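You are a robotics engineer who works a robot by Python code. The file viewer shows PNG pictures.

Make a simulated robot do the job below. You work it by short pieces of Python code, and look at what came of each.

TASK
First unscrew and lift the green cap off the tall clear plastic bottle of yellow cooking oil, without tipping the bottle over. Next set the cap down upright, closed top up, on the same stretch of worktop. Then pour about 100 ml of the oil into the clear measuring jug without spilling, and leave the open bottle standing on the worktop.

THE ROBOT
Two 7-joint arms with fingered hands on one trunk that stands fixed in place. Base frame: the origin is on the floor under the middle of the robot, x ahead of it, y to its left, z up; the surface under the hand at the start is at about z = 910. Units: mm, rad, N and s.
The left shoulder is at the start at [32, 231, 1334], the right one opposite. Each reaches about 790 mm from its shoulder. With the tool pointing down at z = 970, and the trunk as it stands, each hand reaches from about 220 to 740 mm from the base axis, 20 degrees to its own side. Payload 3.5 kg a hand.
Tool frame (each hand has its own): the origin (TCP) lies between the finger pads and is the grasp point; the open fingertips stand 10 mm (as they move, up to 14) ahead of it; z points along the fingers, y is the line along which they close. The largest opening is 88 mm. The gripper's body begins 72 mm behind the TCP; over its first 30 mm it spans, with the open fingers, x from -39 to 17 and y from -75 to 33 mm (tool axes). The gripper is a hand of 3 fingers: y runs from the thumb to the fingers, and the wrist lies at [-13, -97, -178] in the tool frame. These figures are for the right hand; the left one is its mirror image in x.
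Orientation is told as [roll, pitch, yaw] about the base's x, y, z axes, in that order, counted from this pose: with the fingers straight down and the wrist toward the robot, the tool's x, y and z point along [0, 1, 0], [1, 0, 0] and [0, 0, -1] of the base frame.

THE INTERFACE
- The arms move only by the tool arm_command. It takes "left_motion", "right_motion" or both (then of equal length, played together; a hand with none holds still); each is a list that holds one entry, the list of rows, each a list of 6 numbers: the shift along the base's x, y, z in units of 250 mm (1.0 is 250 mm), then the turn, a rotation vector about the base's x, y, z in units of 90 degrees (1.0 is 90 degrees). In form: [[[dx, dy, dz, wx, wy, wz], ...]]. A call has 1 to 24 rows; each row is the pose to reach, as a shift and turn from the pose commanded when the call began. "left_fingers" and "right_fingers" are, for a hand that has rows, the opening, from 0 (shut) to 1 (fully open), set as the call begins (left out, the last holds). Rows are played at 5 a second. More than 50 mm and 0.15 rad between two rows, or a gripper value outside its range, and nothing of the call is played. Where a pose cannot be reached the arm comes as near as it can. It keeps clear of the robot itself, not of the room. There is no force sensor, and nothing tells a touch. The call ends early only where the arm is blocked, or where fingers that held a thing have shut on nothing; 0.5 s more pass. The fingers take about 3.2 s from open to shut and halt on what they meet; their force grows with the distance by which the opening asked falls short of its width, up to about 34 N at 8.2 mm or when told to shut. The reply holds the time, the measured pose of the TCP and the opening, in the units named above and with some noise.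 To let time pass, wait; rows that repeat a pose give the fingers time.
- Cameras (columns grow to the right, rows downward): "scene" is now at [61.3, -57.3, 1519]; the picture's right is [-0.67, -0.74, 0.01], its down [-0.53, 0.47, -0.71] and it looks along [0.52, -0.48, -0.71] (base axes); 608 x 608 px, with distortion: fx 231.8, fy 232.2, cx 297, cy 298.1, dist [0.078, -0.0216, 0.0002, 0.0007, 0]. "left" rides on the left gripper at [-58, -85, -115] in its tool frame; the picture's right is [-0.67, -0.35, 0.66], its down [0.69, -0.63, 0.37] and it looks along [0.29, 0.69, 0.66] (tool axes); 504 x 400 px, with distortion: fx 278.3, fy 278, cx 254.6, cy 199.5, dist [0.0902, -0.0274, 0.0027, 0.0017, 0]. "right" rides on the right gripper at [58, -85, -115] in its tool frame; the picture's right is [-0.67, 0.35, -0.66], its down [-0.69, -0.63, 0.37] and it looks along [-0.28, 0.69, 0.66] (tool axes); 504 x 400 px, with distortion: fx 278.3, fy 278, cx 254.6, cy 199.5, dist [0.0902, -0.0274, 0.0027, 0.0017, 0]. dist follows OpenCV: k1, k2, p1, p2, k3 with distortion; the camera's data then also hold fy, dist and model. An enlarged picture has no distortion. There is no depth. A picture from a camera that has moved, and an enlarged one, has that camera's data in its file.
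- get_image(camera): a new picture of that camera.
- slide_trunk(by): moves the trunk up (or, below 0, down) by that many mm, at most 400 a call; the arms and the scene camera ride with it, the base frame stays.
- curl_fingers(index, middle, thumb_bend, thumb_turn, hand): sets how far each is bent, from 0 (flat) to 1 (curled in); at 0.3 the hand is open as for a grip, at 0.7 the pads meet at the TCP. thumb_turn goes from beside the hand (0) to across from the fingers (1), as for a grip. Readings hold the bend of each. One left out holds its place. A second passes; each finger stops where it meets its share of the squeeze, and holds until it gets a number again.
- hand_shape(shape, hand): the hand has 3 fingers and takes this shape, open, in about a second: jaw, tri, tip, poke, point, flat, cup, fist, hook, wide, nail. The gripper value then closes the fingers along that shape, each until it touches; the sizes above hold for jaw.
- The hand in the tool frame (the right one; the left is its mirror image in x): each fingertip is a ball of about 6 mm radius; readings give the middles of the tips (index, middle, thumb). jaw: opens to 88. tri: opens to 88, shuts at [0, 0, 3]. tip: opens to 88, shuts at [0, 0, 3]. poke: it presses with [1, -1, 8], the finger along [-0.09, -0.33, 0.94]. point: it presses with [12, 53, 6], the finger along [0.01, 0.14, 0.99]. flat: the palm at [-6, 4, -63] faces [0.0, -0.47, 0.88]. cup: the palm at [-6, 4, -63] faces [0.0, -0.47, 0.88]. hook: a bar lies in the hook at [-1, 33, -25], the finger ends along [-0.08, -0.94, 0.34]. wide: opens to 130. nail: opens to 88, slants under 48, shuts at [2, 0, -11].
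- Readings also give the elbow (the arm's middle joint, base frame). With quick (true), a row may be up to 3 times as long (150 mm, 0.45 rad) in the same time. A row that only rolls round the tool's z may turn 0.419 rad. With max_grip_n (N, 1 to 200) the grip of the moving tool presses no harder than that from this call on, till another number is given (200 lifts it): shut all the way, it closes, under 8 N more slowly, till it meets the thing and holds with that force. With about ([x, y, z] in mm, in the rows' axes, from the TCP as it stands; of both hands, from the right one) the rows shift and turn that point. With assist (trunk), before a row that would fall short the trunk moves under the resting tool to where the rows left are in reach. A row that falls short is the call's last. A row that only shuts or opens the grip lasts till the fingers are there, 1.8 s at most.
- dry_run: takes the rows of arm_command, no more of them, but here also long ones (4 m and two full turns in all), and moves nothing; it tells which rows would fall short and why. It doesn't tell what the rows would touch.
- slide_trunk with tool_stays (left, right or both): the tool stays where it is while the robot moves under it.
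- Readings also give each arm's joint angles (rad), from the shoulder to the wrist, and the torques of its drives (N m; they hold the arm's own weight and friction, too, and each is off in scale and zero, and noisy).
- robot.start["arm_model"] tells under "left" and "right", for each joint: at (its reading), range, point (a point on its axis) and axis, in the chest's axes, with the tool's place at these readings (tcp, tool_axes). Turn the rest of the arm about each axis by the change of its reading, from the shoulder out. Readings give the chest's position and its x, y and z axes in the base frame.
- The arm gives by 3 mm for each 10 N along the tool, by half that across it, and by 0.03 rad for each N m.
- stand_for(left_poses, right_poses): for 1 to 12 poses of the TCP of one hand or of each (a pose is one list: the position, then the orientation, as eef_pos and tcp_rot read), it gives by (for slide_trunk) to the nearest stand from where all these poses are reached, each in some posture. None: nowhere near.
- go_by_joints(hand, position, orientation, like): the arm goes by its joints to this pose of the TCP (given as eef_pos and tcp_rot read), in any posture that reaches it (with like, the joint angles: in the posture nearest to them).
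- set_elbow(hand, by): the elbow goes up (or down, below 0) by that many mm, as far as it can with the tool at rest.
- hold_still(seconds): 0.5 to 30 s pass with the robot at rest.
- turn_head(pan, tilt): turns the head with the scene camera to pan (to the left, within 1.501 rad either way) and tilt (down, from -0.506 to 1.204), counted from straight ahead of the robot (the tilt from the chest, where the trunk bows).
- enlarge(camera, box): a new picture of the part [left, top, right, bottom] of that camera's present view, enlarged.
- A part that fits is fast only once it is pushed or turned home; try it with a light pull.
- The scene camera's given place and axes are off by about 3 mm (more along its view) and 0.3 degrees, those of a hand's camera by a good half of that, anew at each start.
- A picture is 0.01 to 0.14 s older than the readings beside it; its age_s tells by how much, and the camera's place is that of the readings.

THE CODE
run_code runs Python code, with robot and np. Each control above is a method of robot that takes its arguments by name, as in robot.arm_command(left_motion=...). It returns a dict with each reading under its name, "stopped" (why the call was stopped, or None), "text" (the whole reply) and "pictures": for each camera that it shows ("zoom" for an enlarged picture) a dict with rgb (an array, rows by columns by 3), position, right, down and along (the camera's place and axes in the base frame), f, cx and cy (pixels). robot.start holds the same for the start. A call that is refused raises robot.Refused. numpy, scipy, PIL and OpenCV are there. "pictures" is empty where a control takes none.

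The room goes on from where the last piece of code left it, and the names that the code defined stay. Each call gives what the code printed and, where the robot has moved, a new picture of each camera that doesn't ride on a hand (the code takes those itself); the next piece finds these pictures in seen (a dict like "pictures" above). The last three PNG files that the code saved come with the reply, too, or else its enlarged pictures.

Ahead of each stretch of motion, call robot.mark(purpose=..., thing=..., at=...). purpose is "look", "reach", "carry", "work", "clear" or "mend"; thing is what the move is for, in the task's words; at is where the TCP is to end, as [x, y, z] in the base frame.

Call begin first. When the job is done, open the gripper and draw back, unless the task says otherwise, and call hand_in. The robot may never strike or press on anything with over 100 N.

Request:
begin()

```text
The code runs in /workdir/runs/start0.
time_s: 0.0
left_eef_pos: [404.0, -33.7, 1339.0]
left_tcp_rot: [-0.001, 0.0, 0.0]
left_grip_width: 87.7
left_shape: jaw
left_bend: [0.3, 0.3, 0.3, 0.97]
left_fingertips: [[-4.2, 48.5, 2.0], [9.1, 50.1, 3.4], [0.6, -49.2, 1.1]]
left_joint angles: [2.114, 0.679, -1.319, 1.784, 2.133, -1.894, 2.182]
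left_joint torques: [9.61, 5.62, 3.38, -2.62, -0.34, -0.31, 0.27]
left_elbow: [281.5, 268.9, 1504.2]
right_eef_pos: [288.2, -363.3, 1401.5]
right_tcp_rot: [0.0, 0.001, 0.0]
right_grip_width: 87.6
right_shape: jaw
right_bend: [0.3, 0.3, 0.3, 0.97]
right_fingertips: [[5.6, 48.5, 1.5], [-10.0, 49.5, 3.4], [0.1, -49.8, 1.3]]
right_joint angles: [0.096, 1.785, 0.88, 2.061, 2.628, -2.183, 1.449]
right_joint torques: [3.78, 8.37, 3.83, -2.49, -0.19, 0.05, -0.1]
right_elbow: [37.3, -527.6, 1394.2]
trunk travel left (down, up): [-379.0, 75.0]
chest position: [-23.4, -2.4, 1303.7]
chest axes: [[0.9998, 0.0002, -0.0178], [-0.0002, 1.0, 0.0015], [0.0178, -0.0015, 0.9998]]
head pan, tilt: [-0.735, 0.77]
at 0 s; pictures: scene
```

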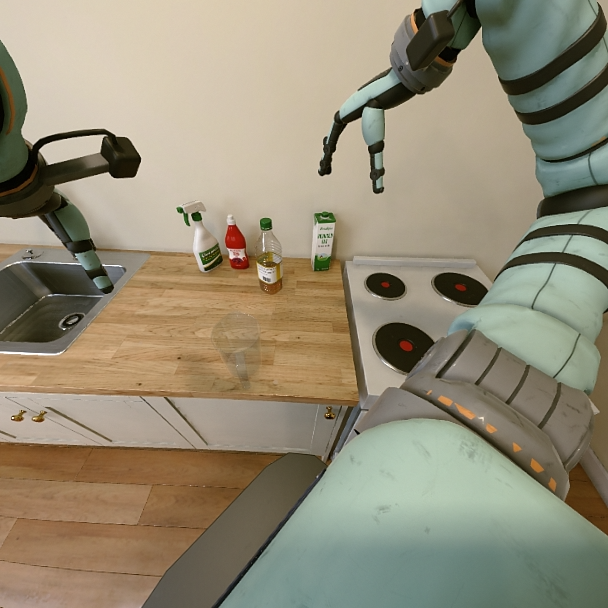

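```python
s=robot.start
print(s.keys())
for k,v in s.items():
    if k not in('pictures','text'): print(k,v)
p=s['pictures']['scene']
print({k:v for k,v in p.items() if k!='rgb'})
from PIL import Image
z1=robot.enlarge(camera='scene',box=[220,205,320,305])
z2=robot.enlarge(camera='scene',box=[185,295,290,400])
z3=robot.enlarge(camera='scene',box=[140,180,380,420])
for z in (z1,z2,z3):
    print(z['text']); print({k:v for k,v in z['pictures']['zoom'].items() if k!='rgb'}, z['pictures']['zoom']['rgb'].shape)
```

```text
dict_keys(['stopped', 'text', 'time_s', 'left_eef_pos', 'left_tcp_rot', 'left_grip_width', 'left_shape', 'left_bend', 'left_fingertips', 'left_joint angles', 'left_joint torques', 'left_elbow', 'right_eef_pos', 'right_tcp_rot', 'right_grip_width', 'right_shape', 'right_bend', 'right_fingertips', 'right_joint angles', 'right_joint torques', 'right_elbow', 'trunk travel left (down, up)', 'chest position', 'chest axes', 'head pan, tilt', 'pictures', 'arm_model'])
stopped None
time_s 0.0
left_eef_pos [404.0, -33.7, 1339.0]
left_tcp_rot [-0.001, 0.0, 0.0]
left_grip_width 87.7
left_shape jaw
left_bend [0.3, 0.3, 0.3, 0.97]
left_fingertips [[-4.2, 48.5, 2.0], [9.1, 50.1, 3.4], [0.6, -49.2, 1.1]]
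left_joint angles [2.114, 0.679, -1.319, 1.784, 2.133, -1.894, 2.182]
left_joint torques [9.61, 5.62, 3.38, -2.62, -0.34, -0.31, 0.27]
left_elbow [281.5, 268.9, 1504.2]
right_eef_pos [288.2, -363.3, 1401.5]
right_tcp_rot [0.0, 0.001, 0.0]
right_grip_width 87.6
right_shape jaw
right_bend [0.3, 0.3, 0.3, 0.97]
right_fingertips [[5.6, 48.5, 1.5], [-10.0, 49.5, 3.4], [0.1, -49.8, 1.3]]
right_joint angles [0.096, 1.785, 0.88, 2.061, 2.628, -2.183, 1.449]
right_joint torques [3.78, 8.37, 3.83, -2.49, -0.19, 0.05, -0.1]
right_elbow [37.3, -527.6, 1394.2]
trunk travel left (down, up) [-379.0, 75.0]
chest position [-23.4, -2.4, 1303.7]
chest axes [[0.9998, 0.0002, -0.0178], [-0.0002, 1.0, 0.0015], [0.0178, -0.0015, 0.9998]]
head pan, tilt [-0.735, 0.77]
arm_model {'left': {'at': [2.1129, 0.67823, -1.31999, 1.78442, 2.13192, -1.89421, 2.18114], 'range': [[-1.15192, 2.96706], [-0.40143, 2.56563], [-2.56563, 2.56563], [0.03491, 2.51327], [-2.86234, 2.86234], [-2.86234, 2.86234], [-3.00197, 3.00197]], 'point': [[38.3, 175.0, 0.9], [55.3, 233.5, 29.7], [127.1, 252.7, 81.0], [299.9, 269.1, 204.0], [324.0, 177.7, 220.0], [325.1, -16.7, 218.5], [359.0, -16.8, 175.2]], 'axis': [[0.0004, -0.9558, -0.2941], [-0.517, -0.2519, 0.8181], [-0.7953, -0.212, -0.5679], [0.5794, 0.0097, -0.815], [-0.0057, 1.0, 0.0079], [-0.8674, 0.4956, -0.0452], [-0.6165, 0.0021, 0.7873]], 'slides': [False, False, False, False, False, False, False], 'tcp': [425.3, -29.9, 42.5], 'tool_axes': [[-0.0006, 1.0, -0.0032], [0.9998, 0.0007, 0.0185], [0.0185, -0.0032, -0.9998]]}, 'right': {'at': [0.09617, 1.786, 0.88034, 2.06211, 2.62777, -2.18358, 1.4488], 'range': [[-1.15192, 2.96706], [-0.40143, 2.56563], [-2.56563, 2.56563], [0.03491, 2.51327], [-2.86234, 2.86234], [-2.86234, 2.86234], [-3.00197, 3.00197]], 'point': [[38.2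, -171.0, 1.4], [40.2, -238.4, 1.6], [40.9, -326.6, 21.1], [58.7, -527.1, 89.9], [111.2, -492.6, 162.3], [206.3, -371.7, 281.2], [240.2, -371.8, 237.9]], 'axis': [[-0.0004, -0.9549, 0.297], [-0.9953, -0.0285, -0.0931], [0.0078, -0.9765, 0.2155], [-0.8291, 0.1141, 0.5473], [0.4892, 0.6219, 0.6115], [0.9851, -0.1048, 0.1364], [0.6165, -0.002, -0.7873]], 'slides': [False, False, False, False, False, False, False], 'tcp': [306.5, -359.5, 105.1], 'tool_axes': [[-0.0002, 1.0, -0.0028], [0.9998, 0.0003, 0.0186], [0.0186, -0.0028, -0.9998]]}}
{'position': array([  61.3,  -57.3, 1519. ]), 'right': array([-0.6705, -0.7418,  0.0108]), 'down': array([-0.5286,  0.4675, -0.7086]), 'along': array([ 0.5206, -0.4808, -0.7055]), 'f': 231.8, 'cx': 297.0, 'cy': 298.1, 'fy': 232.2, 'dist': array([ 0.078 , -0.0216,  0.0002,  0.0007,  0.    ]), 'model': 'radial', 'age_s': 0.046}
6.12 times; it has an f, cx and cy of its own
{'position': array([  61.3,  -57.3, 1519. ]), 'right': array([-0.6705, -0.7418,  0.0108]), 'down': array([-0.5286,  0.4675, -0.7086]), 'along': array([ 0.5206, -0.4808, -0.7055]), 'f': 1417.8, 'cx': 467.4, 'cy': 563.7, 'age_s': 0.046} (608, 608, 3)
5.88 times; it has an f, cx and cy of its own
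{'position': array([  61.3,  -57.3, 1519. ]), 'right': array([-0.6705, -0.7418,  0.0108]), 'down': array([-0.5286,  0.4675, -0.7086]), 'along': array([ 0.5206, -0.4808, -0.7055]), 'f': 1363.0, 'cx': 648.5, 'cy': 18.1, 'age_s': 0.046} (608, 608, 3)
2.59 times; it has an f, cx and cy of its own
{'position': array([  61.3,  -57.3, 1519. ]), 'right': array([-0.6705, -0.7418,  0.0108]), 'down': array([-0.5286,  0.4675, -0.7086]), 'along': array([ 0.5206, -0.4808, -0.7055]), 'f': 600.1, 'cx': 395.2, 'cy': 299.3, 'age_s': 0.046} (608, 608, 3)
at 0 s; pictures: 002_zoom.png, 003_zoom.png, 004_zoom.png
```

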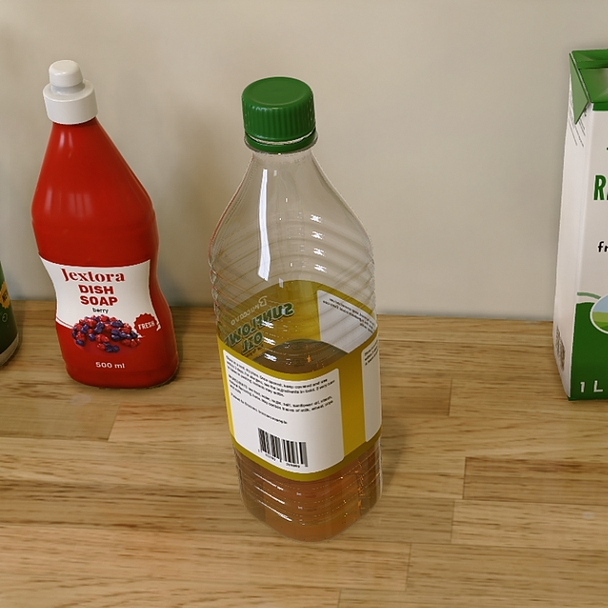

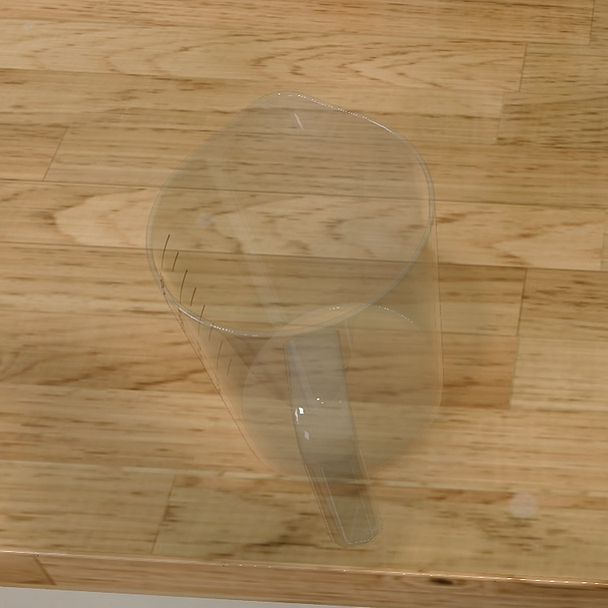

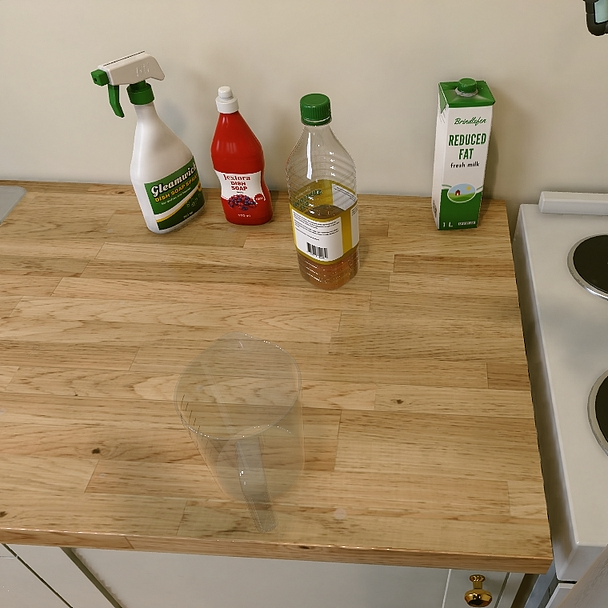

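```python
import cv2
def ray(p,u,v):
    if 'dist' in p and p.get('dist') is not None:
        K=np.array([[p['f'],0,p['cx']],[0,p.get('fy',p['f']),p['cy']],[0,0,1]])
        x,y=cv2.undistortPointsIter(np.array([[[u,v]]],float),K,np.array(p['dist']),None,None,(3,100,1e-9))[0,0] if hasattr(cv2,'undistortPointsIter') else cv2.undistortPoints(np.array([[[u,v]]],float),K,np.array(p['dist']))[0,0]
    else:
        x=(u-p['cx'])/p['f'];y=(v-p['cy'])/p.get('fy',p['f'])
    d=p['along']+x*p['right']+y*p['down']
    return np.array(p['position'],float),d/np.linalg.norm(d)
def onz(p,u,v,z):
    o,d=ray(p,u,v);return o+d*(z-o[2])/d[2]
def proj(p,P):
    P=np.atleast_2d(P)-p['position']
    x=P@p['right']/(P@p['along']);y=P@p['down']/(P@p['along'])
    if 'dist' in p and p.get('dist') is not None:
        k1,k2,p1,p2,k3=p['dist'];r2=x*x+y*y;s=1+k1*r2+k2*r2**2+k3*r2**3
        x,y=x*s+2*p1*x*y+p2*(r2+2*x*x),y*s+p1*(r2+2*y*y)+2*p2*x*y
    return np.c_[p['cx']+p['f']*x,p['cy']+p.get('fy',p['f'])*y]
def tri(rs):
    A=np.zeros((3,3));b=np.zeros(3)
    for o,d in rs:
        M=np.eye(3)-np.outer(d,d);A+=M;b+=M@o
    X=np.linalg.solve(A,b)
    return X,[np.linalg.norm(np.cross(X-o,d)) for o,d in rs]
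np.set_printoptions(precision=3,suppress=True,linewidth=150)
Z1,Z2,Z3=[z['pictures']['zoom'] for z in (z1,z2,z3)]
S0=p
print('front edge',onz(Z3,0,532,910),onz(Z3,550,560,910))
print('back edge',onz(Z3,30,182,910),onz(Z3,505,201,910))
print('bottle base front',onz(Z1,312,541,910),'left',onz(Z1,241,495,910),'right',onz(Z1,383,490,910))
print('jug base',onz(Z2,343,395,910),onz(Z2,243,395,910),onz(Z2,443,385,910),onz(Z2,350,305,910))
print('soap',onz(Z1,125,388,910),'milk',onz(Z3,437,231,910),onz(Z3,480,231,910),'spray',onz(Z3,170,233,910))
L0=robot.get_image(camera='left')['pictures']['left'];R0=robot.get_image(camera='right')['pictures']['right']
Image.fromarray(L0['rgb']).save('l.png');Image.fromarray(R0['rgb']).save('r.png')
print({k:v for k,v in L0.items() if k!='rgb'});print({k:v for k,v in R0.items() if k!='rgb'})
```

```text
front edge [528.319  59.271 910.   ] [ 132.413 -339.974  910.   ]
back edge [1157.024 -185.507  910.   ] [ 563.58  -775.831  910.   ]
bottle base front [ 589.037 -413.745  910.   ] left [ 652.554 -405.745  910.   ] right [ 596.31  -476.709  910.   ]
jug base [ 414.839 -182.123  910.   ] [ 447.645 -145.377  910.   ] [ 386.462 -222.197  910.   ] [ 456.519 -213.589  910.   ]
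soap [ 795.711 -410.341  910.   ] milk [ 582.438 -628.809  910.   ] [ 536.145 -681.45   910.   ] spray [ 862.622 -302.413  910.   ]
{'position': array([ 319.5,  -91.5, 1452.6]), 'right': array([-0.347, -0.671, -0.655]), 'down': array([-0.63 ,  0.684, -0.367]), 'along': array([ 0.694,  0.286, -0.66 ]), 'f': 278.3, 'cx': 254.6, 'cy': 199.5, 'fy': 278.0, 'dist': array([ 0.09 , -0.027,  0.003,  0.002,  0.   ]), 'model': 'radial', 'age_s': 0.048}
{'position': array([ 201.2, -306.1, 1517.5]), 'right': array([ 0.349, -0.669,  0.656]), 'down': array([-0.629, -0.686, -0.365]), 'along': array([ 0.695, -0.285, -0.66 ]), 'f': 278.3, 'cx': 254.6, 'cy': 199.5, 'fy': 278.0, 'dist': array([ 0.09 , -0.027,  0.003,  0.002,  0.   ]), 'model': 'radial', 'age_s': 0.054}
at 0 s; pictures: l.png, r.png
```

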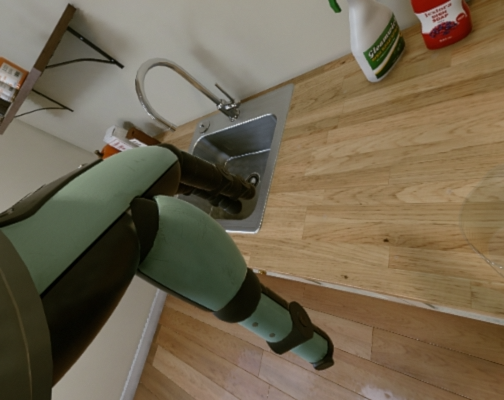

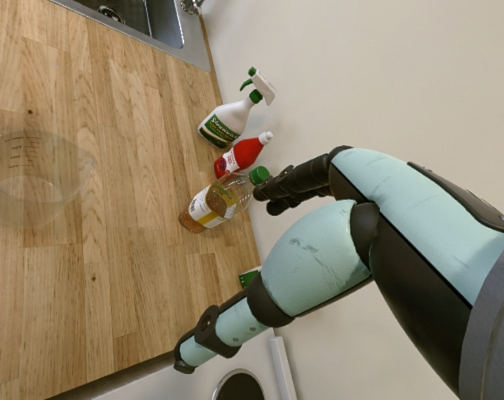

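```python
RZ1=robot.enlarge(camera='right',box=[170,145,280,255])['pictures']['zoom']
RZ2=robot.enlarge(camera='right',box=[0,115,120,235])['pictures']['zoom']
LZ1=robot.enlarge(camera='left',box=[404,160,504,290])['pictures']['zoom']
for z in (RZ1,RZ2,LZ1): print({k:v for k,v in z.items() if k!='rgb'},z['rgb'].shape)
```

```text
{'position': array([ 201.2, -306.1, 1517.5]), 'right': array([ 0.349, -0.669,  0.656]), 'down': array([-0.629, -0.686, -0.365]), 'along': array([ 0.695, -0.285, -0.66 ]), 'f': 1004.1, 'cx': 357.7, 'cy': 196.2, 'age_s': 0.054} (396, 504, 3)
{'position': array([ 201.2, -306.1, 1517.5]), 'right': array([ 0.349, -0.669,  0.656]), 'down': array([-0.629, -0.686, -0.365]), 'along': array([ 0.695, -0.285, -0.66 ]), 'f': 935.3, 'cx': 831.5, 'cy': 278.9, 'age_s': 0.054} (396, 504, 3)
{'position': array([ 319.5,  -91.5, 1452.6]), 'right': array([-0.347, -0.671, -0.655]), 'down': array([-0.63 ,  0.684, -0.367]), 'along': array([ 0.694,  0.286, -0.66 ]), 'f': 872.0, 'cx': -271.5, 'cy': 121.4, 'age_s': 0.048} (396, 504, 3)
at 0 s; pictures: 007_zoom.png, 008_zoom.png, 009_zoom.png
```

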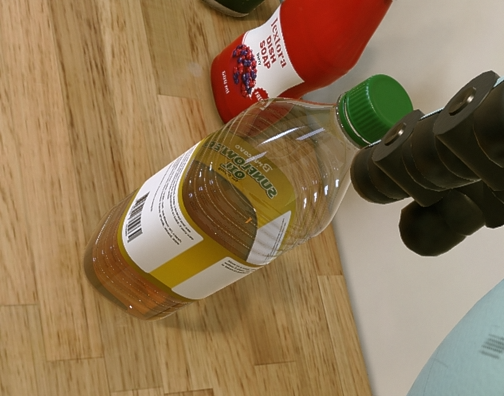

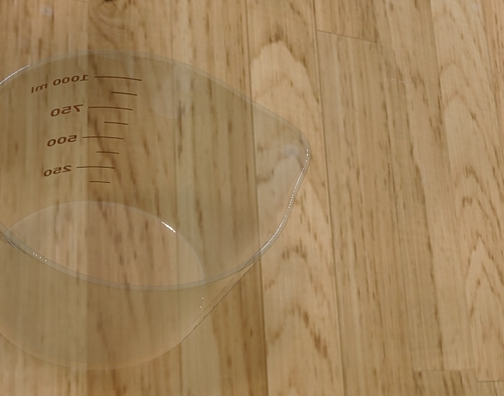

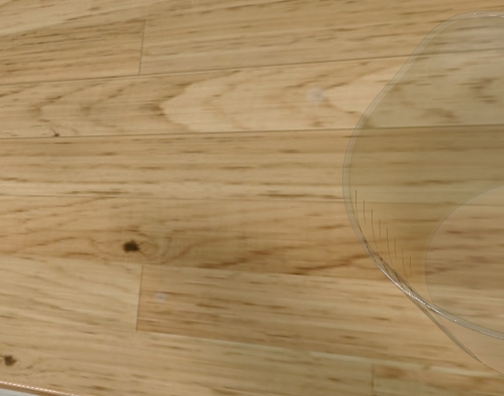

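```python
print('cap top',tri([ray(Z1,277,93),ray(RZ1,396,102)]))
print('spout',tri([ray(Z2,283,94),ray(RZ2,309,152)]))
print('barcode TL',tri([ray(Z1,258,428),ray(RZ1,143,193)]))
# table features
print('knot',tri([ray(Z3,96,451),ray(LZ1,131,246)]))
def up(z,box,k=3,name='u.png'):
    im=Image.fromarray(z['rgb']).crop(box);im=im.resize((im.width*k,im.height*k),Image.LANCZOS);im.save(name)
RZ3=robot.enlarge(camera='right',box=[235,155,285,205])['pictures']['zoom']
SZ3=robot.enlarge(camera='scene',box=[240,205,295,260])['pictures']['zoom']
SZ4=robot.enlarge(camera='scene',box=[243,245,298,300])['pictures']['zoom']
for z in (RZ3,SZ3,SZ4): print({k:v for k,v in z.items() if k in('f','cx','cy')},z['rgb'].shape)
```

```text
cap top (array([ 630.831, -444.702, 1178.891]), [np.float64(1.5195309169638784), np.float64(1.5195309169639042)])
spout (array([ 482.461, -218.406, 1048.592]), [np.float64(0.7283362463516958), np.float64(0.7283362463516638)])
barcode TL (array([ 606.406, -396.482,  997.896]), [np.float64(0.9561362466761956), np.float64(0.956136246676135)])
knot (array([558.724, -52.024, 905.312]), [np.float64(0.29791099875721083), np.float64(0.2979109987572081)])
{'f': 2203.3, 'cx': 209.2, 'cy': 352.1} (396, 504, 3)
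{'f': 2577.1, 'cx': 629.7, 'cy': 1025.0} (608, 608, 3)
{'f': 2573.3, 'cx': 597.0, 'cy': 586.5} (608, 608, 3)
at 0 s; pictures: 010_zoom.png, 011_zoom.png, 012_zoom.png
```

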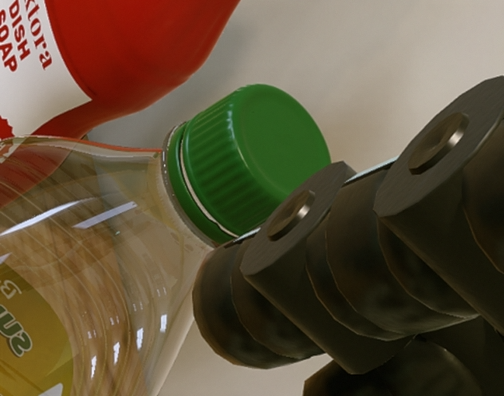

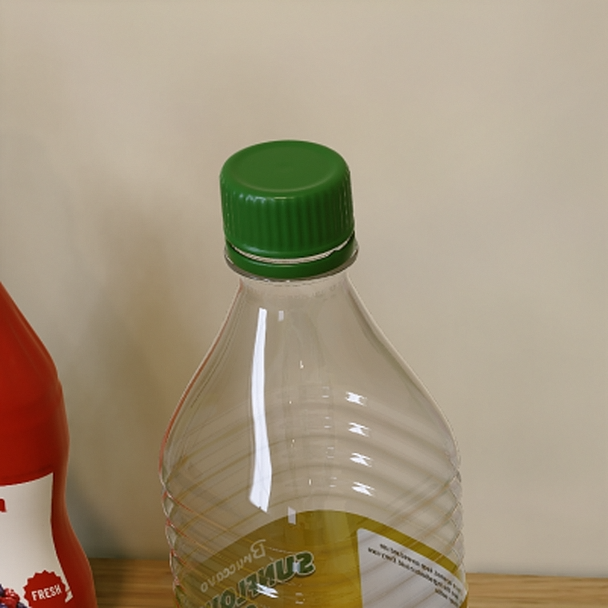

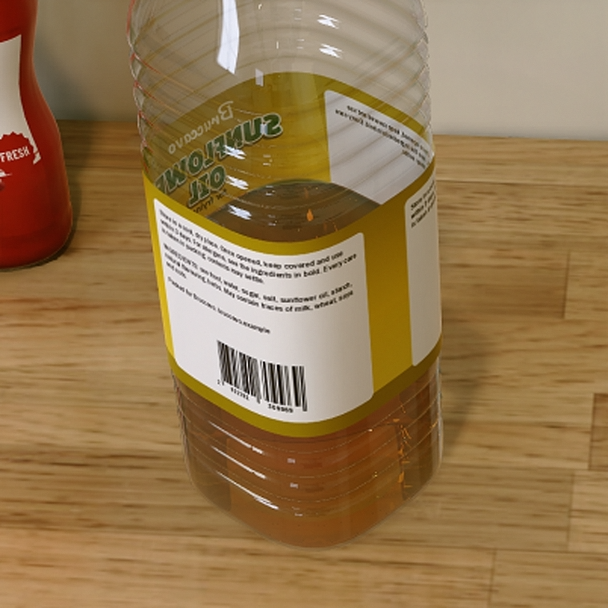

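```python
from scipy.optimize import least_squares
from scipy.spatial.transform import Rotation as Rot
top=[(145,176),(170,199),(200,217),(240,234),(290,242),(330,235),(370,212),(410,185),(434,165),(200,97),(250,78),(290,72),(330,77),(380,95),(425,120)]
bot=[(174,370),(200,395),(240,421),(290,437),(330,433),(370,412),(410,383),(438,355)]
def se(x,y,a,n,th):
    c,s=np.cos(th),np.sin(th);u=c*x+s*y;v=-s*x+c*y
    return ((abs(u)**n+abs(v)**n)**(1/n)-a)
for zc in (1172,1179,1186):
    C=onz(SZ3,285,166,zc)
    def res(q):
        a,n,th,z1,z2=q;r=[]
        for pts,z in((top,z1),(bot,z2)):
            for u,v in pts:
                P=onz(SZ4,u,v,z);r.append(se(P[0]-C[0],P[1]-C[1],a,n,th))
        return r
    f=least_squares(res,[38,3,0,1050,970]);print(C,f.x,np.degrees(f.x[2]),np.std(f.fun))
    print('cap dia',np.linalg.norm(onz(SZ3,220,190,zc-5)-onz(SZ3,351,180,zc-5)))
    a,n,th=f.x[:3]
    for u,v in [(215,512),(260,536),(305,548),(350,539),(400,507),(435,475)]:
        P=onz(SZ4,u,v,912);print(round(se(P[0]-C[0],P[1]-C[1],a,n,th),1),end=' ')
    print()
# jug rim
rim=[(147,240),(155,280),(180,310),(220,331),(260,336),(310,329),(360,309),(400,277),(427,240),(434,200),(422,160),(395,133)]
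rimR=[(0,232),(40,258),(100,280),(170,289),(230,275),(0,84),(50,58),(110,54),(170,65)]
rimL=[(345,180),(352,225),(380,265),(420,300),(470,327),(352,135)]
def res(q):
    r=[]
    for p_,pts in((Z2,rim),(RZ2,rimR),(LZ1,rimL)):
        for u,v in pts:
            P=onz(p_,u,v,q[2]);r.append(np.hypot(*(P[:2]-q[:2]))-q[3])
    return r
f=least_squares(res,[420,-185,1050,55]);print('rim',f.x,f.fun)
base=[(243,400),(260,350),(300,318),(350,305),(400,315),(262,458),(441,400),(410,455)]
baseR=[(30,212),(85,201),(140,210),(175,232),(200,268)]
baseL=[(427,265),(435,235),(460,205),(500,186)]
def res(q):
    r=[]
    for p_,pts in((Z2,base),(RZ2,baseR),(LZ1,baseL)):
        for u,v in pts:
            P=onz(p_,u,v,q[2]);r.append(np.hypot(*(P[:2]-q[:2]))-q[3])
    return r
f=least_squares(res,[420,-185,912,55]);print('base',f.x,f.fun)
```

```text
[ 641.024 -453.432 1172.   ] [  43.005    2.918    0.168 1025.345  944.557] 9.601056921330112 0.8998982190997908
cap dia 37.53701013447631
15.7 17.1 18.7 17.1 13.6 11.7 
[ 629.329 -445.441 1179.   ] [  42.137    2.918    0.168 1035.304  956.146] 9.601047609131392 0.8817446527183475
cap dia 36.79053550112024
6.7 6.6 7.1 5.5 3.7 2.7 
[ 617.634 -437.45  1186.   ] [  41.27     2.918    0.168 1045.262  967.734] 9.601051299405007 0.863591086339317
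cap dia 36.04406086776415
-1.8 -3.2 -4.5 -6.0 -5.7 -3.8 
rim [ 419.775 -184.073 1050.473   59.451] [-0.216  0.079  0.011  0.308 -0.18  -0.801 -0.616 -0.55   0.735  0.508  0.339 -0.337  1.473 -0.138 -1.255  0.005  0.293  1.     0.995 -1.085 -2.352
  0.412  0.845 -0.249 -0.417 -0.254  1.448]
base [ 418.08  -183.933  908.399   49.801] [-1.099  1.048  0.619 -0.178 -0.687 -0.818 -0.3    1.106  0.347 -0.042  0.08  -1.049 -1.333 -0.425  0.373  1.308  1.05 ]
at 0 s; pictures: none, as the robot has not moved
```

```python
R00=np.array([[0,1,0],[1,0,0],[0,0,-1.]]).T
def rpy2R(r): return Rot.from_euler('xyz',r).as_matrix()@R00
def R2rpy(R): return Rot.from_matrix(R@R00.T).as_euler('xyz')
def Rz(d): return Rot.from_euler('z',d,degrees=True).as_matrix()
def Rax(a,d): a=np.array(a,float);return Rot.from_rotvec(a/np.linalg.norm(a)*np.radians(d)).as_matrix()
def side(h):  # right hand, fingers level along heading h, tool x up
    return Rz(h)@np.array([[0,0,1],[0,-1,0],[1,0,0.]]).T
for P in ([623,-441,1172],[500,-350,1172],[420,-340,1172],[700,231,1172],[750,231,1172],[800,231,1172],[850,231,1172],[900,231,1000],[800,231,900],[700,231,800]):
    h=np.arctan2(P[1]-231,P[0]-32)
    r=robot.stand_for(left_poses=[list(P)+[0,0,float(h)]])
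    print(P,r['text'])
```

```text
[623, -441, 1172] by: None
[500, -350, 1172] by: None
[420, -340, 1172] by: None
[700, 231, 1172] by: None
[750, 231, 1172] by: None
[800, 231, 1172] by: None
[850, 231, 1172] by: None
[900, 231, 1000] by: None
[800, 231, 900] by: None
[700, 231, 800] by: -300.0
at 0 s; pictures: scene
```

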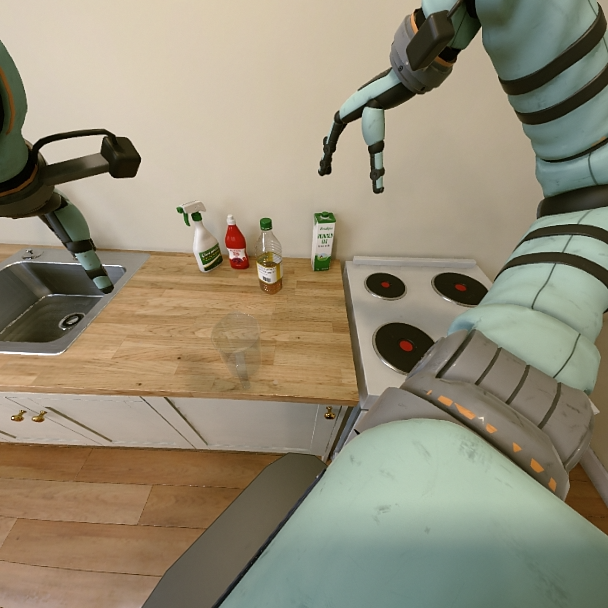

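```python
AM=s['arm_model']
CH=[np.array(s['chest position']),np.array(s['chest axes']).T]
def rod(a,t):
    K=np.array([[0,-a[2],a[1]],[a[2],0,-a[0]],[-a[1],a[0],0]]);return np.eye(3)+np.sin(t)*K+(1-np.cos(t))*K@K
MD={h:dict(at=np.array(m['at']),pt=np.array(m['point']),ax=np.array(m['axis'])/np.linalg.norm(m['axis'],axis=1)[:,None],tcp=np.array(m['tcp']),R=np.array(m['tool_axes']).T,rg=np.array(m['range'])) for h,m in AM.items()}
def fk(h,q,ch=None):
    ch=ch or CH;m=MD[h];R=ch[1].copy();t=ch[0].copy();pts=[];axs=[]
    for i in range(7):
        pts.append(R@m['pt'][i]+t);axs.append(R@m['ax'][i])
        Ri=rod(m['ax'][i],q[i]-m['at'][i]);t=t+R@(m['pt'][i]-Ri@m['pt'][i]);R=R@Ri
    return R@m['tcp']+t,R@m['R'],np.array(pts),np.array(axs)
def ik(h,P,R,q0,ch=None,it=60):
    q=np.array(q0,float);rg=MD[h]['rg']
    for k in range(it):
        p,r,pts,axs=fk(h,q,ch)
        e=np.r_[(P-p)/200,Rot.from_matrix(R@r.T).as_rotvec()]
        if np.linalg.norm(e)<1e-3:break
        J=np.vstack([np.cross(axs,p-pts).T/200,axs.T])
        for _ in range(2):
            dq=J.T@np.linalg.solve(J@J.T+2e-3*np.eye(6),e)
            bad=((q<=rg[:,0]+.031)&(dq<0))|((q>=rg[:,1]-.031)&(dq>0))
            if not bad.any():break
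            J[:,bad]=0
        dq*=min(1,.3/max(abs(dq).max(),1e-9));q=np.clip(q+dq,rg[:,0]+.03,rg[:,1]-.03)
    return q,np.linalg.norm(e)
for h in('left','right'):
    p_,r_,pts,axs=fk(h,s[h+'_joint angles']);print(h,p_,s[h+'_eef_pos']);print(pts)
def rows(P0,R0,poses):
    return [[float(x) for x in np.r_[(np.array(P)-P0)/250,Rot.from_matrix(R@R0.T).as_rotvec()/(np.pi/2)]] for P,R in poses]
CMD={h:(np.array(s[h+'_eef_pos']),rpy2R(s[h+'_tcp_rot'])) for h in('left','right')}
for P,h in (([623,-441,1172],-48),([420,-340,1172],-55),([545,-65,1172],-30),([545,-65,1172],-90),([545,-65,1172],30),([305,-290,1172],-62)):
    r=robot.dry_run(left_motion=[rows(*CMD['left'],[(P,Rz(h)@R00)])]);print(P,h,r['text'])
r=robot.dry_run(right_motion=[rows(*CMD['right'],[([520,-458,1030],side(9.6)),([635,-439,1010],side(9.6))])]);print(r)
```

```text
left [ 402.397  -32.42  1339.412] [404.0, -33.7, 1339.0]
[[  14.873  172.606 1304.181]
 [  32.36   231.061 1332.778]
 [ 104.986  250.241 1382.902]
 [ 279.767  266.592 1503.061]
 [ 304.153  175.198 1518.658]
 [ 305.288  -19.202 1517.126]
 [ 338.423  -19.298 1473.24 ]]
right [ 285.112 -362.124 1402.709] [288.2, -363.3, 1401.5]
[[  14.851 -173.394 1304.163]
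 [  16.865 -240.794 1304.226]
 [  17.935 -329.043 1323.49 ]
 [  37.023 -529.711 1391.449]
 [  90.845 -495.481 1462.996]
 [ 188.146 -375.029 1580.551]
 [ 221.248 -374.959 1536.64 ]]
[623, -441, 1172] -48 left hand would fall short: row 1 (row 1: the arm would meet the robot's body; short by 261.0 mm and 0.454 rad; no clear posture reaches the last pose from here; with assist the robot looks for a place from which the rows are in reach)
left fingertips at the last pose, as now bent (base frame): [[651.0, -480.0, 1171.0], [662.0, -471.0, 1170.0], [589.0, -403.0, 1172.0]]
[420, -340, 1172] -55 left hand would fall short: row 1 (row 1: the arm would meet the robot's body; short by 58.0 mm and 0.157 rad; no clear posture reaches the last pose from here; it does with the tool turned by [-0.436, -0.297, 0.0] rad about the base axes; with assist the robot looks for a place from which the rows are in reach)
left fingertips at the last pose, as now bent (base frame): [[443.0, -382.0, 1171.0], [455.0, -375.0, 1170.0], [390.0, -298.0, 1172.0]]
[545, -65, 1172] -30 every row is in reach
left fingertips at the last pose, as now bent (base frame): [[584.0, -93.0, 1171.0], [592.0, -81.0, 1170.0], [501.0, -39.0, 1172.0]]
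[545, -65, 1172] -90 every row is in reach
left fingertips at the last pose, as now bent (base frame): [[539.0, -113.0, 1171.0], [553.0, -114.0, 1170.0], [544.0, -14.0, 1172.0]]
[545, -65, 1172] 30 every row is in reach
left fingertips at the last pose, as now bent (base frame): [[589.0, -44.0, 1171.0], [583.0, -31.0, 1170.0], [501.0, -89.0, 1172.0]]
[305, -290, 1172] -62 every row is in reach
left fingertips at the last pose, as now bent (base frame): [[323.0, -335.0, 1171.0], [335.0, -329.0, 1170.0], [281.0, -245.0, 1172.0]]
{'stopped': None, 'text': 'every row is in reach\nright fingertips at the last pose, as now bent (base frame): [[642.0, -486.0, 1017.0], [643.0, -487.0, 1003.0], [625.0, -389.0, 1012.0]]', 'every row is in reach': '', 'right fingertips at the last pose, as now bent (base frame)': [[642.0, -486.0, 1017.0], [643.0, -487.0, 1003.0], [625.0, -389.0, 1012.0]], 'pictures': {}}
at 0 s; pictures: scene
```

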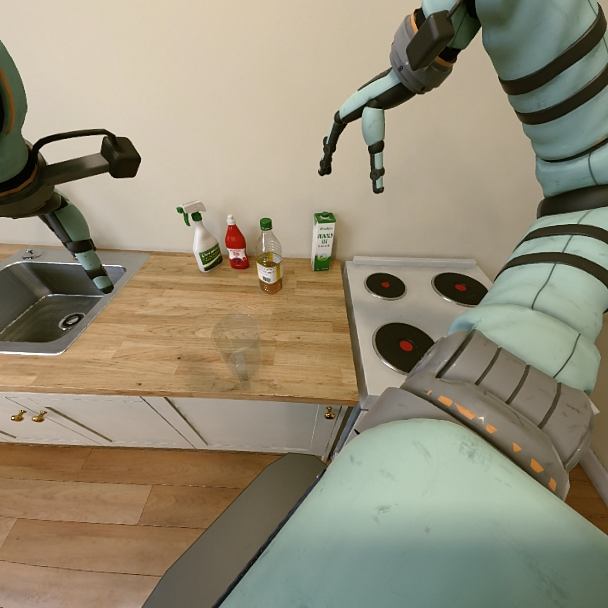

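```python
import re
def short(r):
    t=r['text'].split('\n')[0]
    return t[:260]
for P in ([305,-290,1172],[280,-275,1172],[520,-50,1172],[400,-60,1200],[360,-110,1200]):
    h0=round(np.degrees(np.arctan2(P[1]-231,P[0]-32)))
    for sg in(-1,1):
        hs=[h0+sg*10*i for i in range(20)]
        r=robot.dry_run(left_motion=[rows(*CMD['left'],[(P,Rz(h)@R00) for h in hs])])
        m=re.search(r'rows? (\d+)',r['text'])
        print(P,h0,sg,hs[int(m.group(1))-1] if m else None,short(r))
```

```text
[305, -290, 1172] -62 -1 -122 left hand would fall short: row 7, 8, 9, 10, 11, 12, 13, 14, 15, 16, 17, 18, 19, 20 (row 7: the arm would meet the robot's body; short by 1.0 mm and 0.087 rad; no clear posture reaches the last pose from here; with assist the robot looks for a place from which
[305, -290, 1172] -62 1 -32 left hand would fall short: row 4, 5, 6, 7, 8, 9, 10, 11, 12, 13, 14, 15, 16, 17, 18, 19, 20 (row 4: the arm would meet the robot's body; short by 0.0 mm and 0.209 rad; no clear posture reaches the last pose from here; with assist the robot looks for a place f
[280, -275, 1172] -64 -1 -144 left hand would fall short: row 9, 10, 11, 12, 13, 14, 15, 16, 17, 18, 19, 20 (row 9: the arm would meet the robot's body; short by 1.0 mm and 0.209 rad; no clear posture reaches the last pose from here; with assist the robot looks for a place from which the r
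[280, -275, 1172] -64 1 -34 left hand would fall short: row 4, 5, 6, 7, 8, 9, 10, 11, 12, 13, 14, 15, 16, 17, 18, 19, 20 (row 4: the arm would meet the robot's body; short by 1.0 mm and 0.087 rad; no clear posture reaches the last pose from here; with assist the robot looks for a place f
[520, -50, 1172] -30 -1 -130 left hand would fall short: row 11, 12, 13, 14, 15, 16, 17, 18, 19, 20 (row 11: the arm is stretched; short by 1.0 mm and 0.07 rad; no clear posture reaches the last pose from here; with assist the robot looks for a place from which the rows are in reach)
[520, -50, 1172] -30 1 80 left hand would fall short: row 12, 13, 14, 15, 16, 17, 18, 19, 20 (row 12: the arm would meet the robot's body; short by 1.0 mm and 0.14 rad; no clear posture reaches the last pose from here; with assist the robot looks for a place from which the rows are in 
[400, -60, 1200] -38 -1 -168 left hand would fall short: row 14, 15, 16, 17, 18, 19, 20 (row 14: joint 5 at its end (1 is at the shoulder); short by 2.0 mm and 0.175 rad; another posture of the arm reaches the last pose; with assist the robot looks for a place from which the rows are in r
[400, -60, 1200] -38 1 62 left hand would fall short: row 11, 12, 13, 14, 15, 16, 17, 18, 19, 20 (row 11: the arm would meet the robot's body; short by 1.0 mm and 0.105 rad; another posture of the arm reaches the last pose; with assist the robot looks for a place from which the rows ar
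[360, -110, 1200] -46 -1 -176 left hand would fall short: row 14, 15, 16, 17, 18, 19, 20 (row 14: joint 5 at its end (1 is at the shoulder); short by 1.0 mm and 0.175 rad; no clear posture reaches the last pose from here; it does with the tool turned by [-0.209, -0.14, 0.0] rad about the b
[360, -110, 1200] -46 1 44 left hand would fall short: row 10, 11, 12, 13, 14, 15, 16, 17, 18, 19, 20 (row 10: the arm would meet the robot's body; short by 1.0 mm and 0.122 rad; the last pose is in reach with the trunk moved by 50.0 mm; with assist the robot looks for a place from whic
at 0 s; pictures: scene
```

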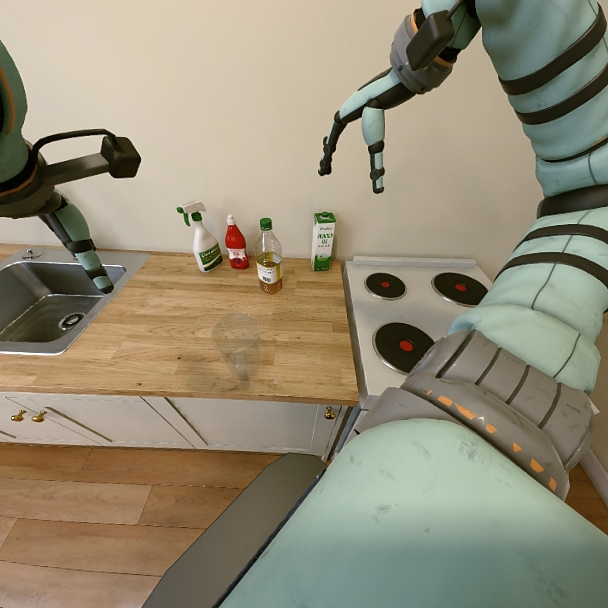

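```python
HZ=robot.enlarge(camera='scene',box=[290,10,490,210])['pictures']['zoom']
from PIL import ImageDraw
def overlay(p,curves,name):
    im=Image.fromarray(p['rgb']);d=ImageDraw.Draw(im)
    for c,col in curves:
        uv=proj(p,np.array(c))
        if len(uv)==1: d.ellipse([uv[0,0]-2,uv[0,1]-2,uv[0,0]+2,uv[0,1]+2],outline=col)
        else: d.line([tuple(x) for x in uv],fill=col,width=1)
    im.save(name)
P0,R0_=CMD['right']
cv=[]
for y in range(-100,81,20): cv.append(([P0+R0_@np.array([0,y,z]) for z in(-140,20)],'red' if y==0 else 'yellow'))
for z in range(-140,21,20): cv.append(([P0+R0_@np.array([0,y,z]) for y in(-100,80)],'red' if z==0 else 'yellow'))
overlay(HZ,cv,'h.png');Image.fromarray(HZ['rgb']).save('h0.png')
cv=[]
for y in range(-60,81,20): cv.append(([P0+R0_@np.array([0,y,z]) for z in range(-100,21,10)],'red' if y==0 else 'yellow'))
for z in range(-100,21,20): cv.append(([P0+R0_@np.array([0,y,z]) for y in range(-60,81,10)],'red' if z==0 else 'yellow'))
overlay(R0,cv,'h2.png')
```

```text
at 0 s; pictures: h.png, h0.png, h2.png
```

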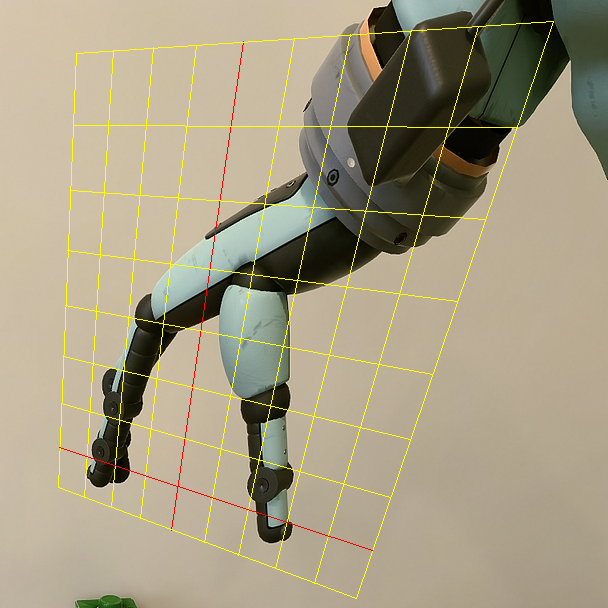

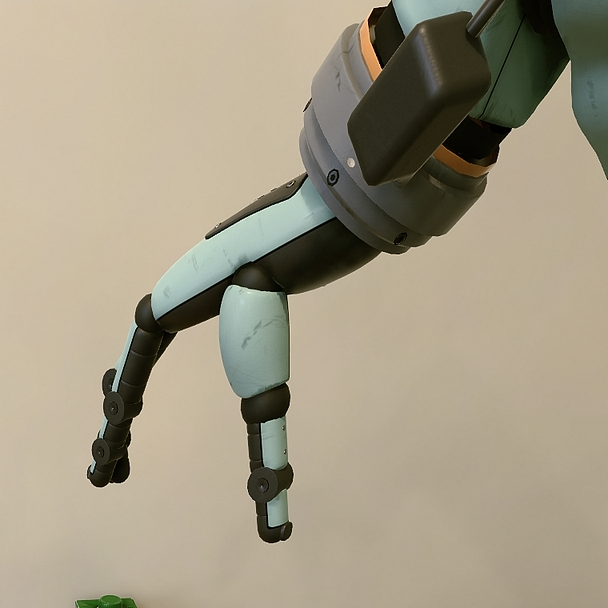

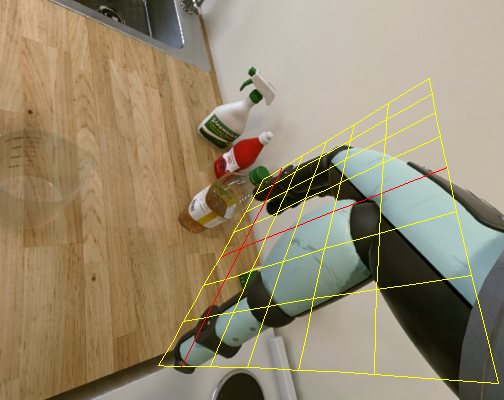

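```python
def rect(p,O,ex,ey,xr,yr,k=4):
    xs=np.arange(xr[0],xr[1],1/k);ys=np.arange(yr[0],yr[1],1/k)
    X,Y=np.meshgrid(xs,ys);P=O+X.reshape(-1,1)*ex+Y.reshape(-1,1)*ey
    uv=proj(p,P).astype(np.float32).reshape(X.shape+(2,))
    return cv2.remap(p['rgb'],uv[...,0],uv[...,1],cv2.INTER_CUBIC)
def sect(a=41.6,n=2.92,th=0,N=120):
    t=np.linspace(0,2*np.pi,N);r=a/(abs(np.cos(t))**n+abs(np.sin(t))**n)**(1/n)
    return np.c_[r*np.cos(t+th),r*np.sin(t+th)]
im=Image.fromarray(rect(HZ,P0+R0_[:,0]*7,R0_[:,1],R0_[:,2],(-100,90),(-130,60)));d=ImageDraw.Draw(im)
for y in range(-100,90,20): d.line([((y+100)*4,0),((y+100)*4,760)],fill='red' if y==0 else (200,200,0));d.text(((y+100)*4+2,2),str(y),fill='white')
for z in range(-120,60,20): d.line([(0,(z+130)*4),(760,(z+130)*4)],fill='red' if z==0 else (200,200,0));d.text((2,(z+130)*4),str(z),fill='white')
for c,col in(((0,0),'blue'),((0,-15),'magenta')):
    d.line([((x+c[0]+100)*4,(y+c[1]+130)*4) for x,y in sect()],fill=col)
for y,z in((49,2),(-50,1)): d.ellipse([(y+94)*4,(z+124)*4,(y+106)*4,(z+136)*4],outline='white')
im.save('h.png')
```

```text
at 0 s; pictures: h.png
```

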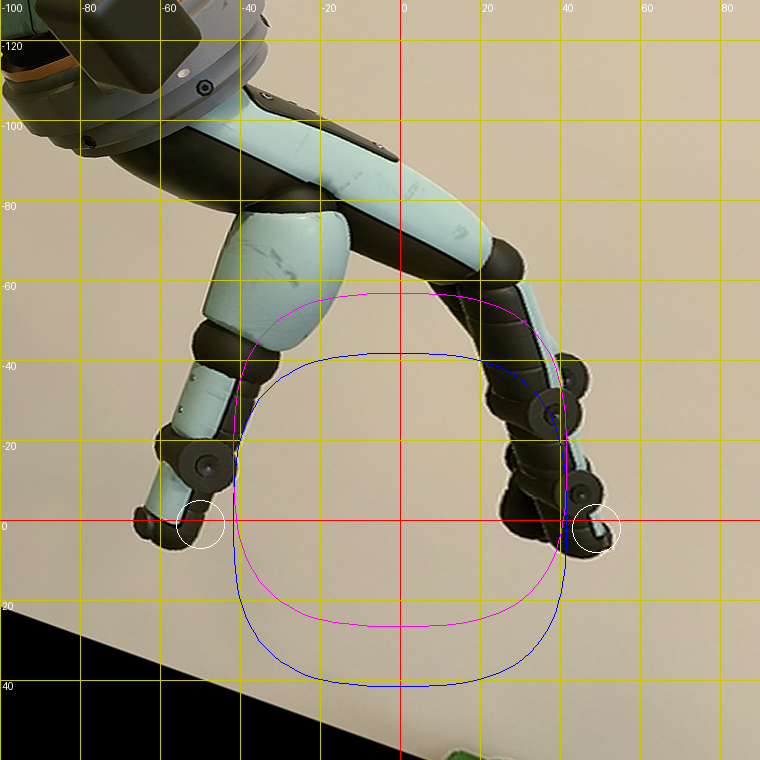

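```python
for B,psi in (([300,-290],60),([280,-270],60),([330,-305],50),([360,-315],45),([545,-35],0),([530,-50],0)):
    P=B+[1174];h0=round(np.degrees(np.arctan2(P[1]-231,P[0]-32)))
    Pr=np.array(B+[1025.])
    for sg in(-1,1):
        hs=[h0+sg*10*i for i in range(13)]
        L=[CMD['left']]*2+[(P,Rz(h)@R00) for h in hs]
        Rr=[([623,-441,1025],side(9.6))]+[(Pr,side(psi))]*14
        r=robot.dry_run(left_motion=[rows(*CMD['left'],L)],right_motion=[rows(*CMD['right'],Rr)])
        m=re.search(r'rows? (\d+)',r['text'])
        print(P,h0,sg,hs[int(m.group(1))-3] if m else None,[l[:170] for l in r['text'].split('\n') if 'short' in l])
```

```text
[300, -290, 1174] -63 -1 -123 ["left hand would fall short: row 9, 10, 11, 12, 13, 14, 15 (row 9: the arm would meet the robot's body; short by 1.0 mm and 0.087 rad; no clear posture reaches the last po"]
[300, -290, 1174] -63 1 -33 ["left hand would fall short: row 6, 7, 8, 9, 10, 11, 12, 13, 14, 15 (row 6: the arm would meet the robot's body; short by 0.0 mm and 0.209 rad; no clear posture reaches th"]
[280, -270, 1174] -64 -1 -144 ["left hand would fall short: row 11, 12, 13, 14, 15 (row 11: the arm would meet the robot's body; short by 0.0 mm and 0.157 rad; no clear posture reaches the last pose fro"]
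[280, -270, 1174] -64 1 -24 ["left hand would fall short: row 7, 8, 9, 10, 11, 12, 13, 14, 15 (row 7: the arm would meet the robot's body; short by 1.0 mm and 0.209 rad; no clear posture reaches the l"]
[330, -305, 1174] -61 -1 -111 ["left hand would fall short: row 8, 9, 10, 11, 12, 13, 14, 15 (row 8: the arm would meet the robot's body; short by 0.0 mm and 0.209 rad; no clear posture reaches the last"]
[330, -305, 1174] -61 1 -41 ["left hand would fall short: row 5, 6, 7, 8, 9, 10, 11, 12, 13, 14, 15 (row 5: the arm would meet the robot's body; short by 0.0 mm and 0.209 rad; no clear posture reaches"]
[360, -315, 1174] -59 -1 -59 ["left hand would fall short: row 3, 4, 5, 6, 7, 8, 9, 10, 11, 12, 13, 14, 15 (row 3: the arm would meet the robot's body; short by 12.0 mm and 0.035 rad; no clear posture "]
[360, -315, 1174] -59 1 -59 ["left hand would fall short: row 3, 4, 5, 6, 7, 8, 9, 10, 11, 12, 13, 14, 15 (row 3: the arm would meet the robot's body; short by 12.0 mm and 0.035 rad; no clear posture "]
[545, -35, 1174] -27 -1 -127 ['left hand would fall short: row 13, 14, 15 (row 13: the arm is stretched; short by 3.0 mm and 0.209 rad; no clear posture reaches the last pose from here; it does with th', "right hand would fall short: row 2, 3, 4, 5, 6, 7, 8, 9, 10, 11, 12, 13, 14, 15 (row 2: the arm would meet the robot's body; short by 291.0 mm and 0.122 rad; another post"]
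[545, -35, 1174] -27 1 83 ['left hand would fall short: row 14, 15 (row 14: the arm is stretched; short by 1.0 mm and 0.209 rad; no clear posture reaches the last pose from here; it does with the to', "right hand would fall short: row 2, 3, 4, 5, 6, 7, 8, 9, 10, 11, 12, 13, 14, 15 (row 2: the arm would meet the robot's body; short by 291.0 mm and 0.122 rad; another post"]
[530, -50, 1174] -29 -1 -129 ['left hand would fall short: row 13, 14, 15 (row 13: the arm is stretched; short by 2.0 mm and 0.157 rad; no clear posture reaches the last pose from here; it does with th', 'right hand would fall short: row 2, 3, 4, 5, 6, 7, 8, 9, 10, 11, 12, 13, 14, 15 (row 2: joint 7 at its end (1 is at the shoulder); short by 273.0 mm and 0.122 rad; anothe']
[530, -50, 1174] -29 1 81 ["left hand would fall short: row 14, 15 (row 14: the arm would meet the robot's body; short by 1.0 mm and 0.175 rad; no clear posture reaches the last pose from here; it d", 'right hand would fall short: row 2, 3, 4, 5, 6, 7, 8, 9, 10, 11, 12, 13, 14, 15 (row 2: joint 7 at its end (1 is at the shoulder); short by 273.0 mm and 0.122 rad; anothe']
at 0 s; pictures: scene
```

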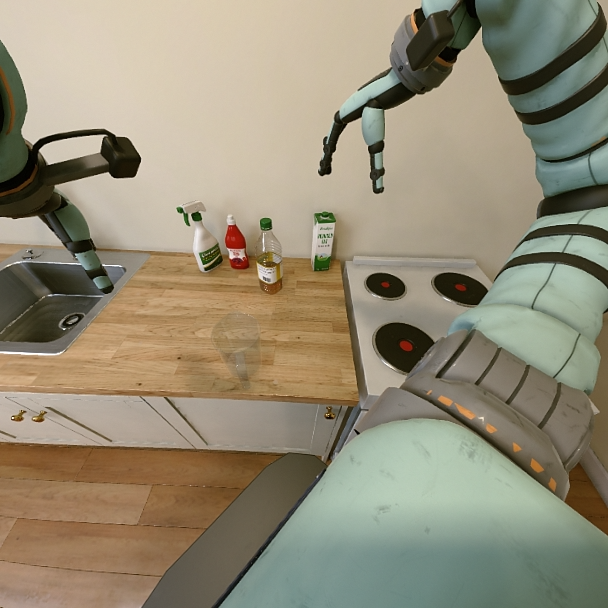

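```python
for P in ([280,-270,1174],[300,-290,1174]):
  for h in(-160,-145,-130,-45,-30,-15,0):
    r=robot.stand_for(left_poses=[list(P)+[0,0,float(np.radians(h))]]);print(P,h,r['text'])
for P in ([275,-262,1174],[262,-280,1174],[285,-255,1174],[330,-30,1174],[280,-200,1200]):
    h0=round(np.degrees(np.arctan2(P[1]-231,P[0]-32)))
    for sg in(-1,1):
        hs=[h0+sg*10*i for i in range(18)]
        r=robot.dry_run(left_motion=[rows(*CMD['left'],[(P,Rz(h)@R00) for h in hs])])
        m=re.search(r'rows? (\d+)',r['text'])
        print(P,h0,sg,hs[int(m.group(1))-1] if m else None,re.search(r'\((.*)',r['text']).group(1)[:200])
for z in (1172,1100,1000,900,800,700):
    lo,hi=600,950
    while hi-lo>12:
        m=(lo+hi)/2;r=robot.stand_for(left_poses=[[m,231,z,0,0,0]])
        if 'None' in r['text']:hi=m
        else: lo=m;b=r['text']
    print(z,lo,b)
```

```text
[280, -270, 1174] -160 by: None
[280, -270, 1174] -145 by: None
[280, -270, 1174] -130 by: 0.0
[280, -270, 1174] -45 by: 0.0
[280, -270, 1174] -30 by: None
[280, -270, 1174] -15 by: None
[280, -270, 1174] 0 by: None
[300, -290, 1174] -160 by: None
[300, -290, 1174] -145 by: None
[300, -290, 1174] -130 by: None
[300, -290, 1174] -45 by: 0.0
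[300, -290, 1174] -30 by: None
[300, -290, 1174] -15 by: None
[300, -290, 1174] 0 by: None
[275, -262, 1174] -64 -1 -144 row 9: the arm would meet the robot's body; short by 1.0 mm and 0.052 rad; no clear posture reaches the last pose from here; with assist the robot looks for a place from which the rows are in reach)
[275, -262, 1174] -64 1 -24 row 5: the arm would meet the robot's body; short by 0.0 mm and 0.175 rad; no clear posture reaches the last pose from here; with assist the robot looks for a place from which the rows are in reach)
[262, -280, 1174] -66 -1 -136 row 8: the arm would meet the robot's body; short by 0.0 mm and 0.087 rad; no clear posture reaches the last pose from here; with assist the robot looks for a place from which the rows are in reach)
[262, -280, 1174] -66 1 -36 row 4: the arm would meet the robot's body; short by 0.0 mm and 0.157 rad; no clear posture reaches the last pose from here; with assist the robot looks for a place from which the rows are in reach)
[285, -255, 1174] -62 -1 -152 row 10: the arm would meet the robot's body; short by 0.0 mm and 0.157 rad; no clear posture reaches the last pose from here; with assist the robot looks for a place from which the rows are in reach)
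[285, -255, 1174] -62 1 -12 row 6: the arm would meet the robot's body; short by 1.0 mm and 0.209 rad; no clear posture reaches the last pose from here; with assist the robot looks for a place from which the rows are in reach)
[330, -30, 1174] -41 -1 -181 row 15: the arm would meet the robot's body; short by 0.0 mm and 2.339 rad; another posture of the arm reaches the last pose; with assist the robot looks for a place from which the rows are in reach)
[330, -30, 1174] -41 1 59 row 11: the arm would meet the robot's body; short by 1.0 mm and 0.14 rad; another posture of the arm reaches the last pose; with assist the robot looks for a place from which the rows are in reach)
[280, -200, 1200] -60 -1 -180 row 13: the arm would meet the robot's body; short by 0.0 mm and 0.105 rad; no clear posture reaches the last pose from here; it does with the tool turned by [-0.401, -0.332, 0.0] rad about the base a
[280, -200, 1200] -60 1 10 row 8: the arm would meet the robot's body; short by 1.0 mm and 0.122 rad; no clear posture reaches the last pose from here; it does with the tool turned by [-0.489, -0.175, 0.0] rad about the base ax
1172 687.5 by: -100.0
1100 720.3125 by: -200.0
1000 764.0625 by: -300.0
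900 785.9375 by: -300.0
800 796.875 by: -300.0
700 785.9375 by: -300.0
at 0 s; pictures: scene
```

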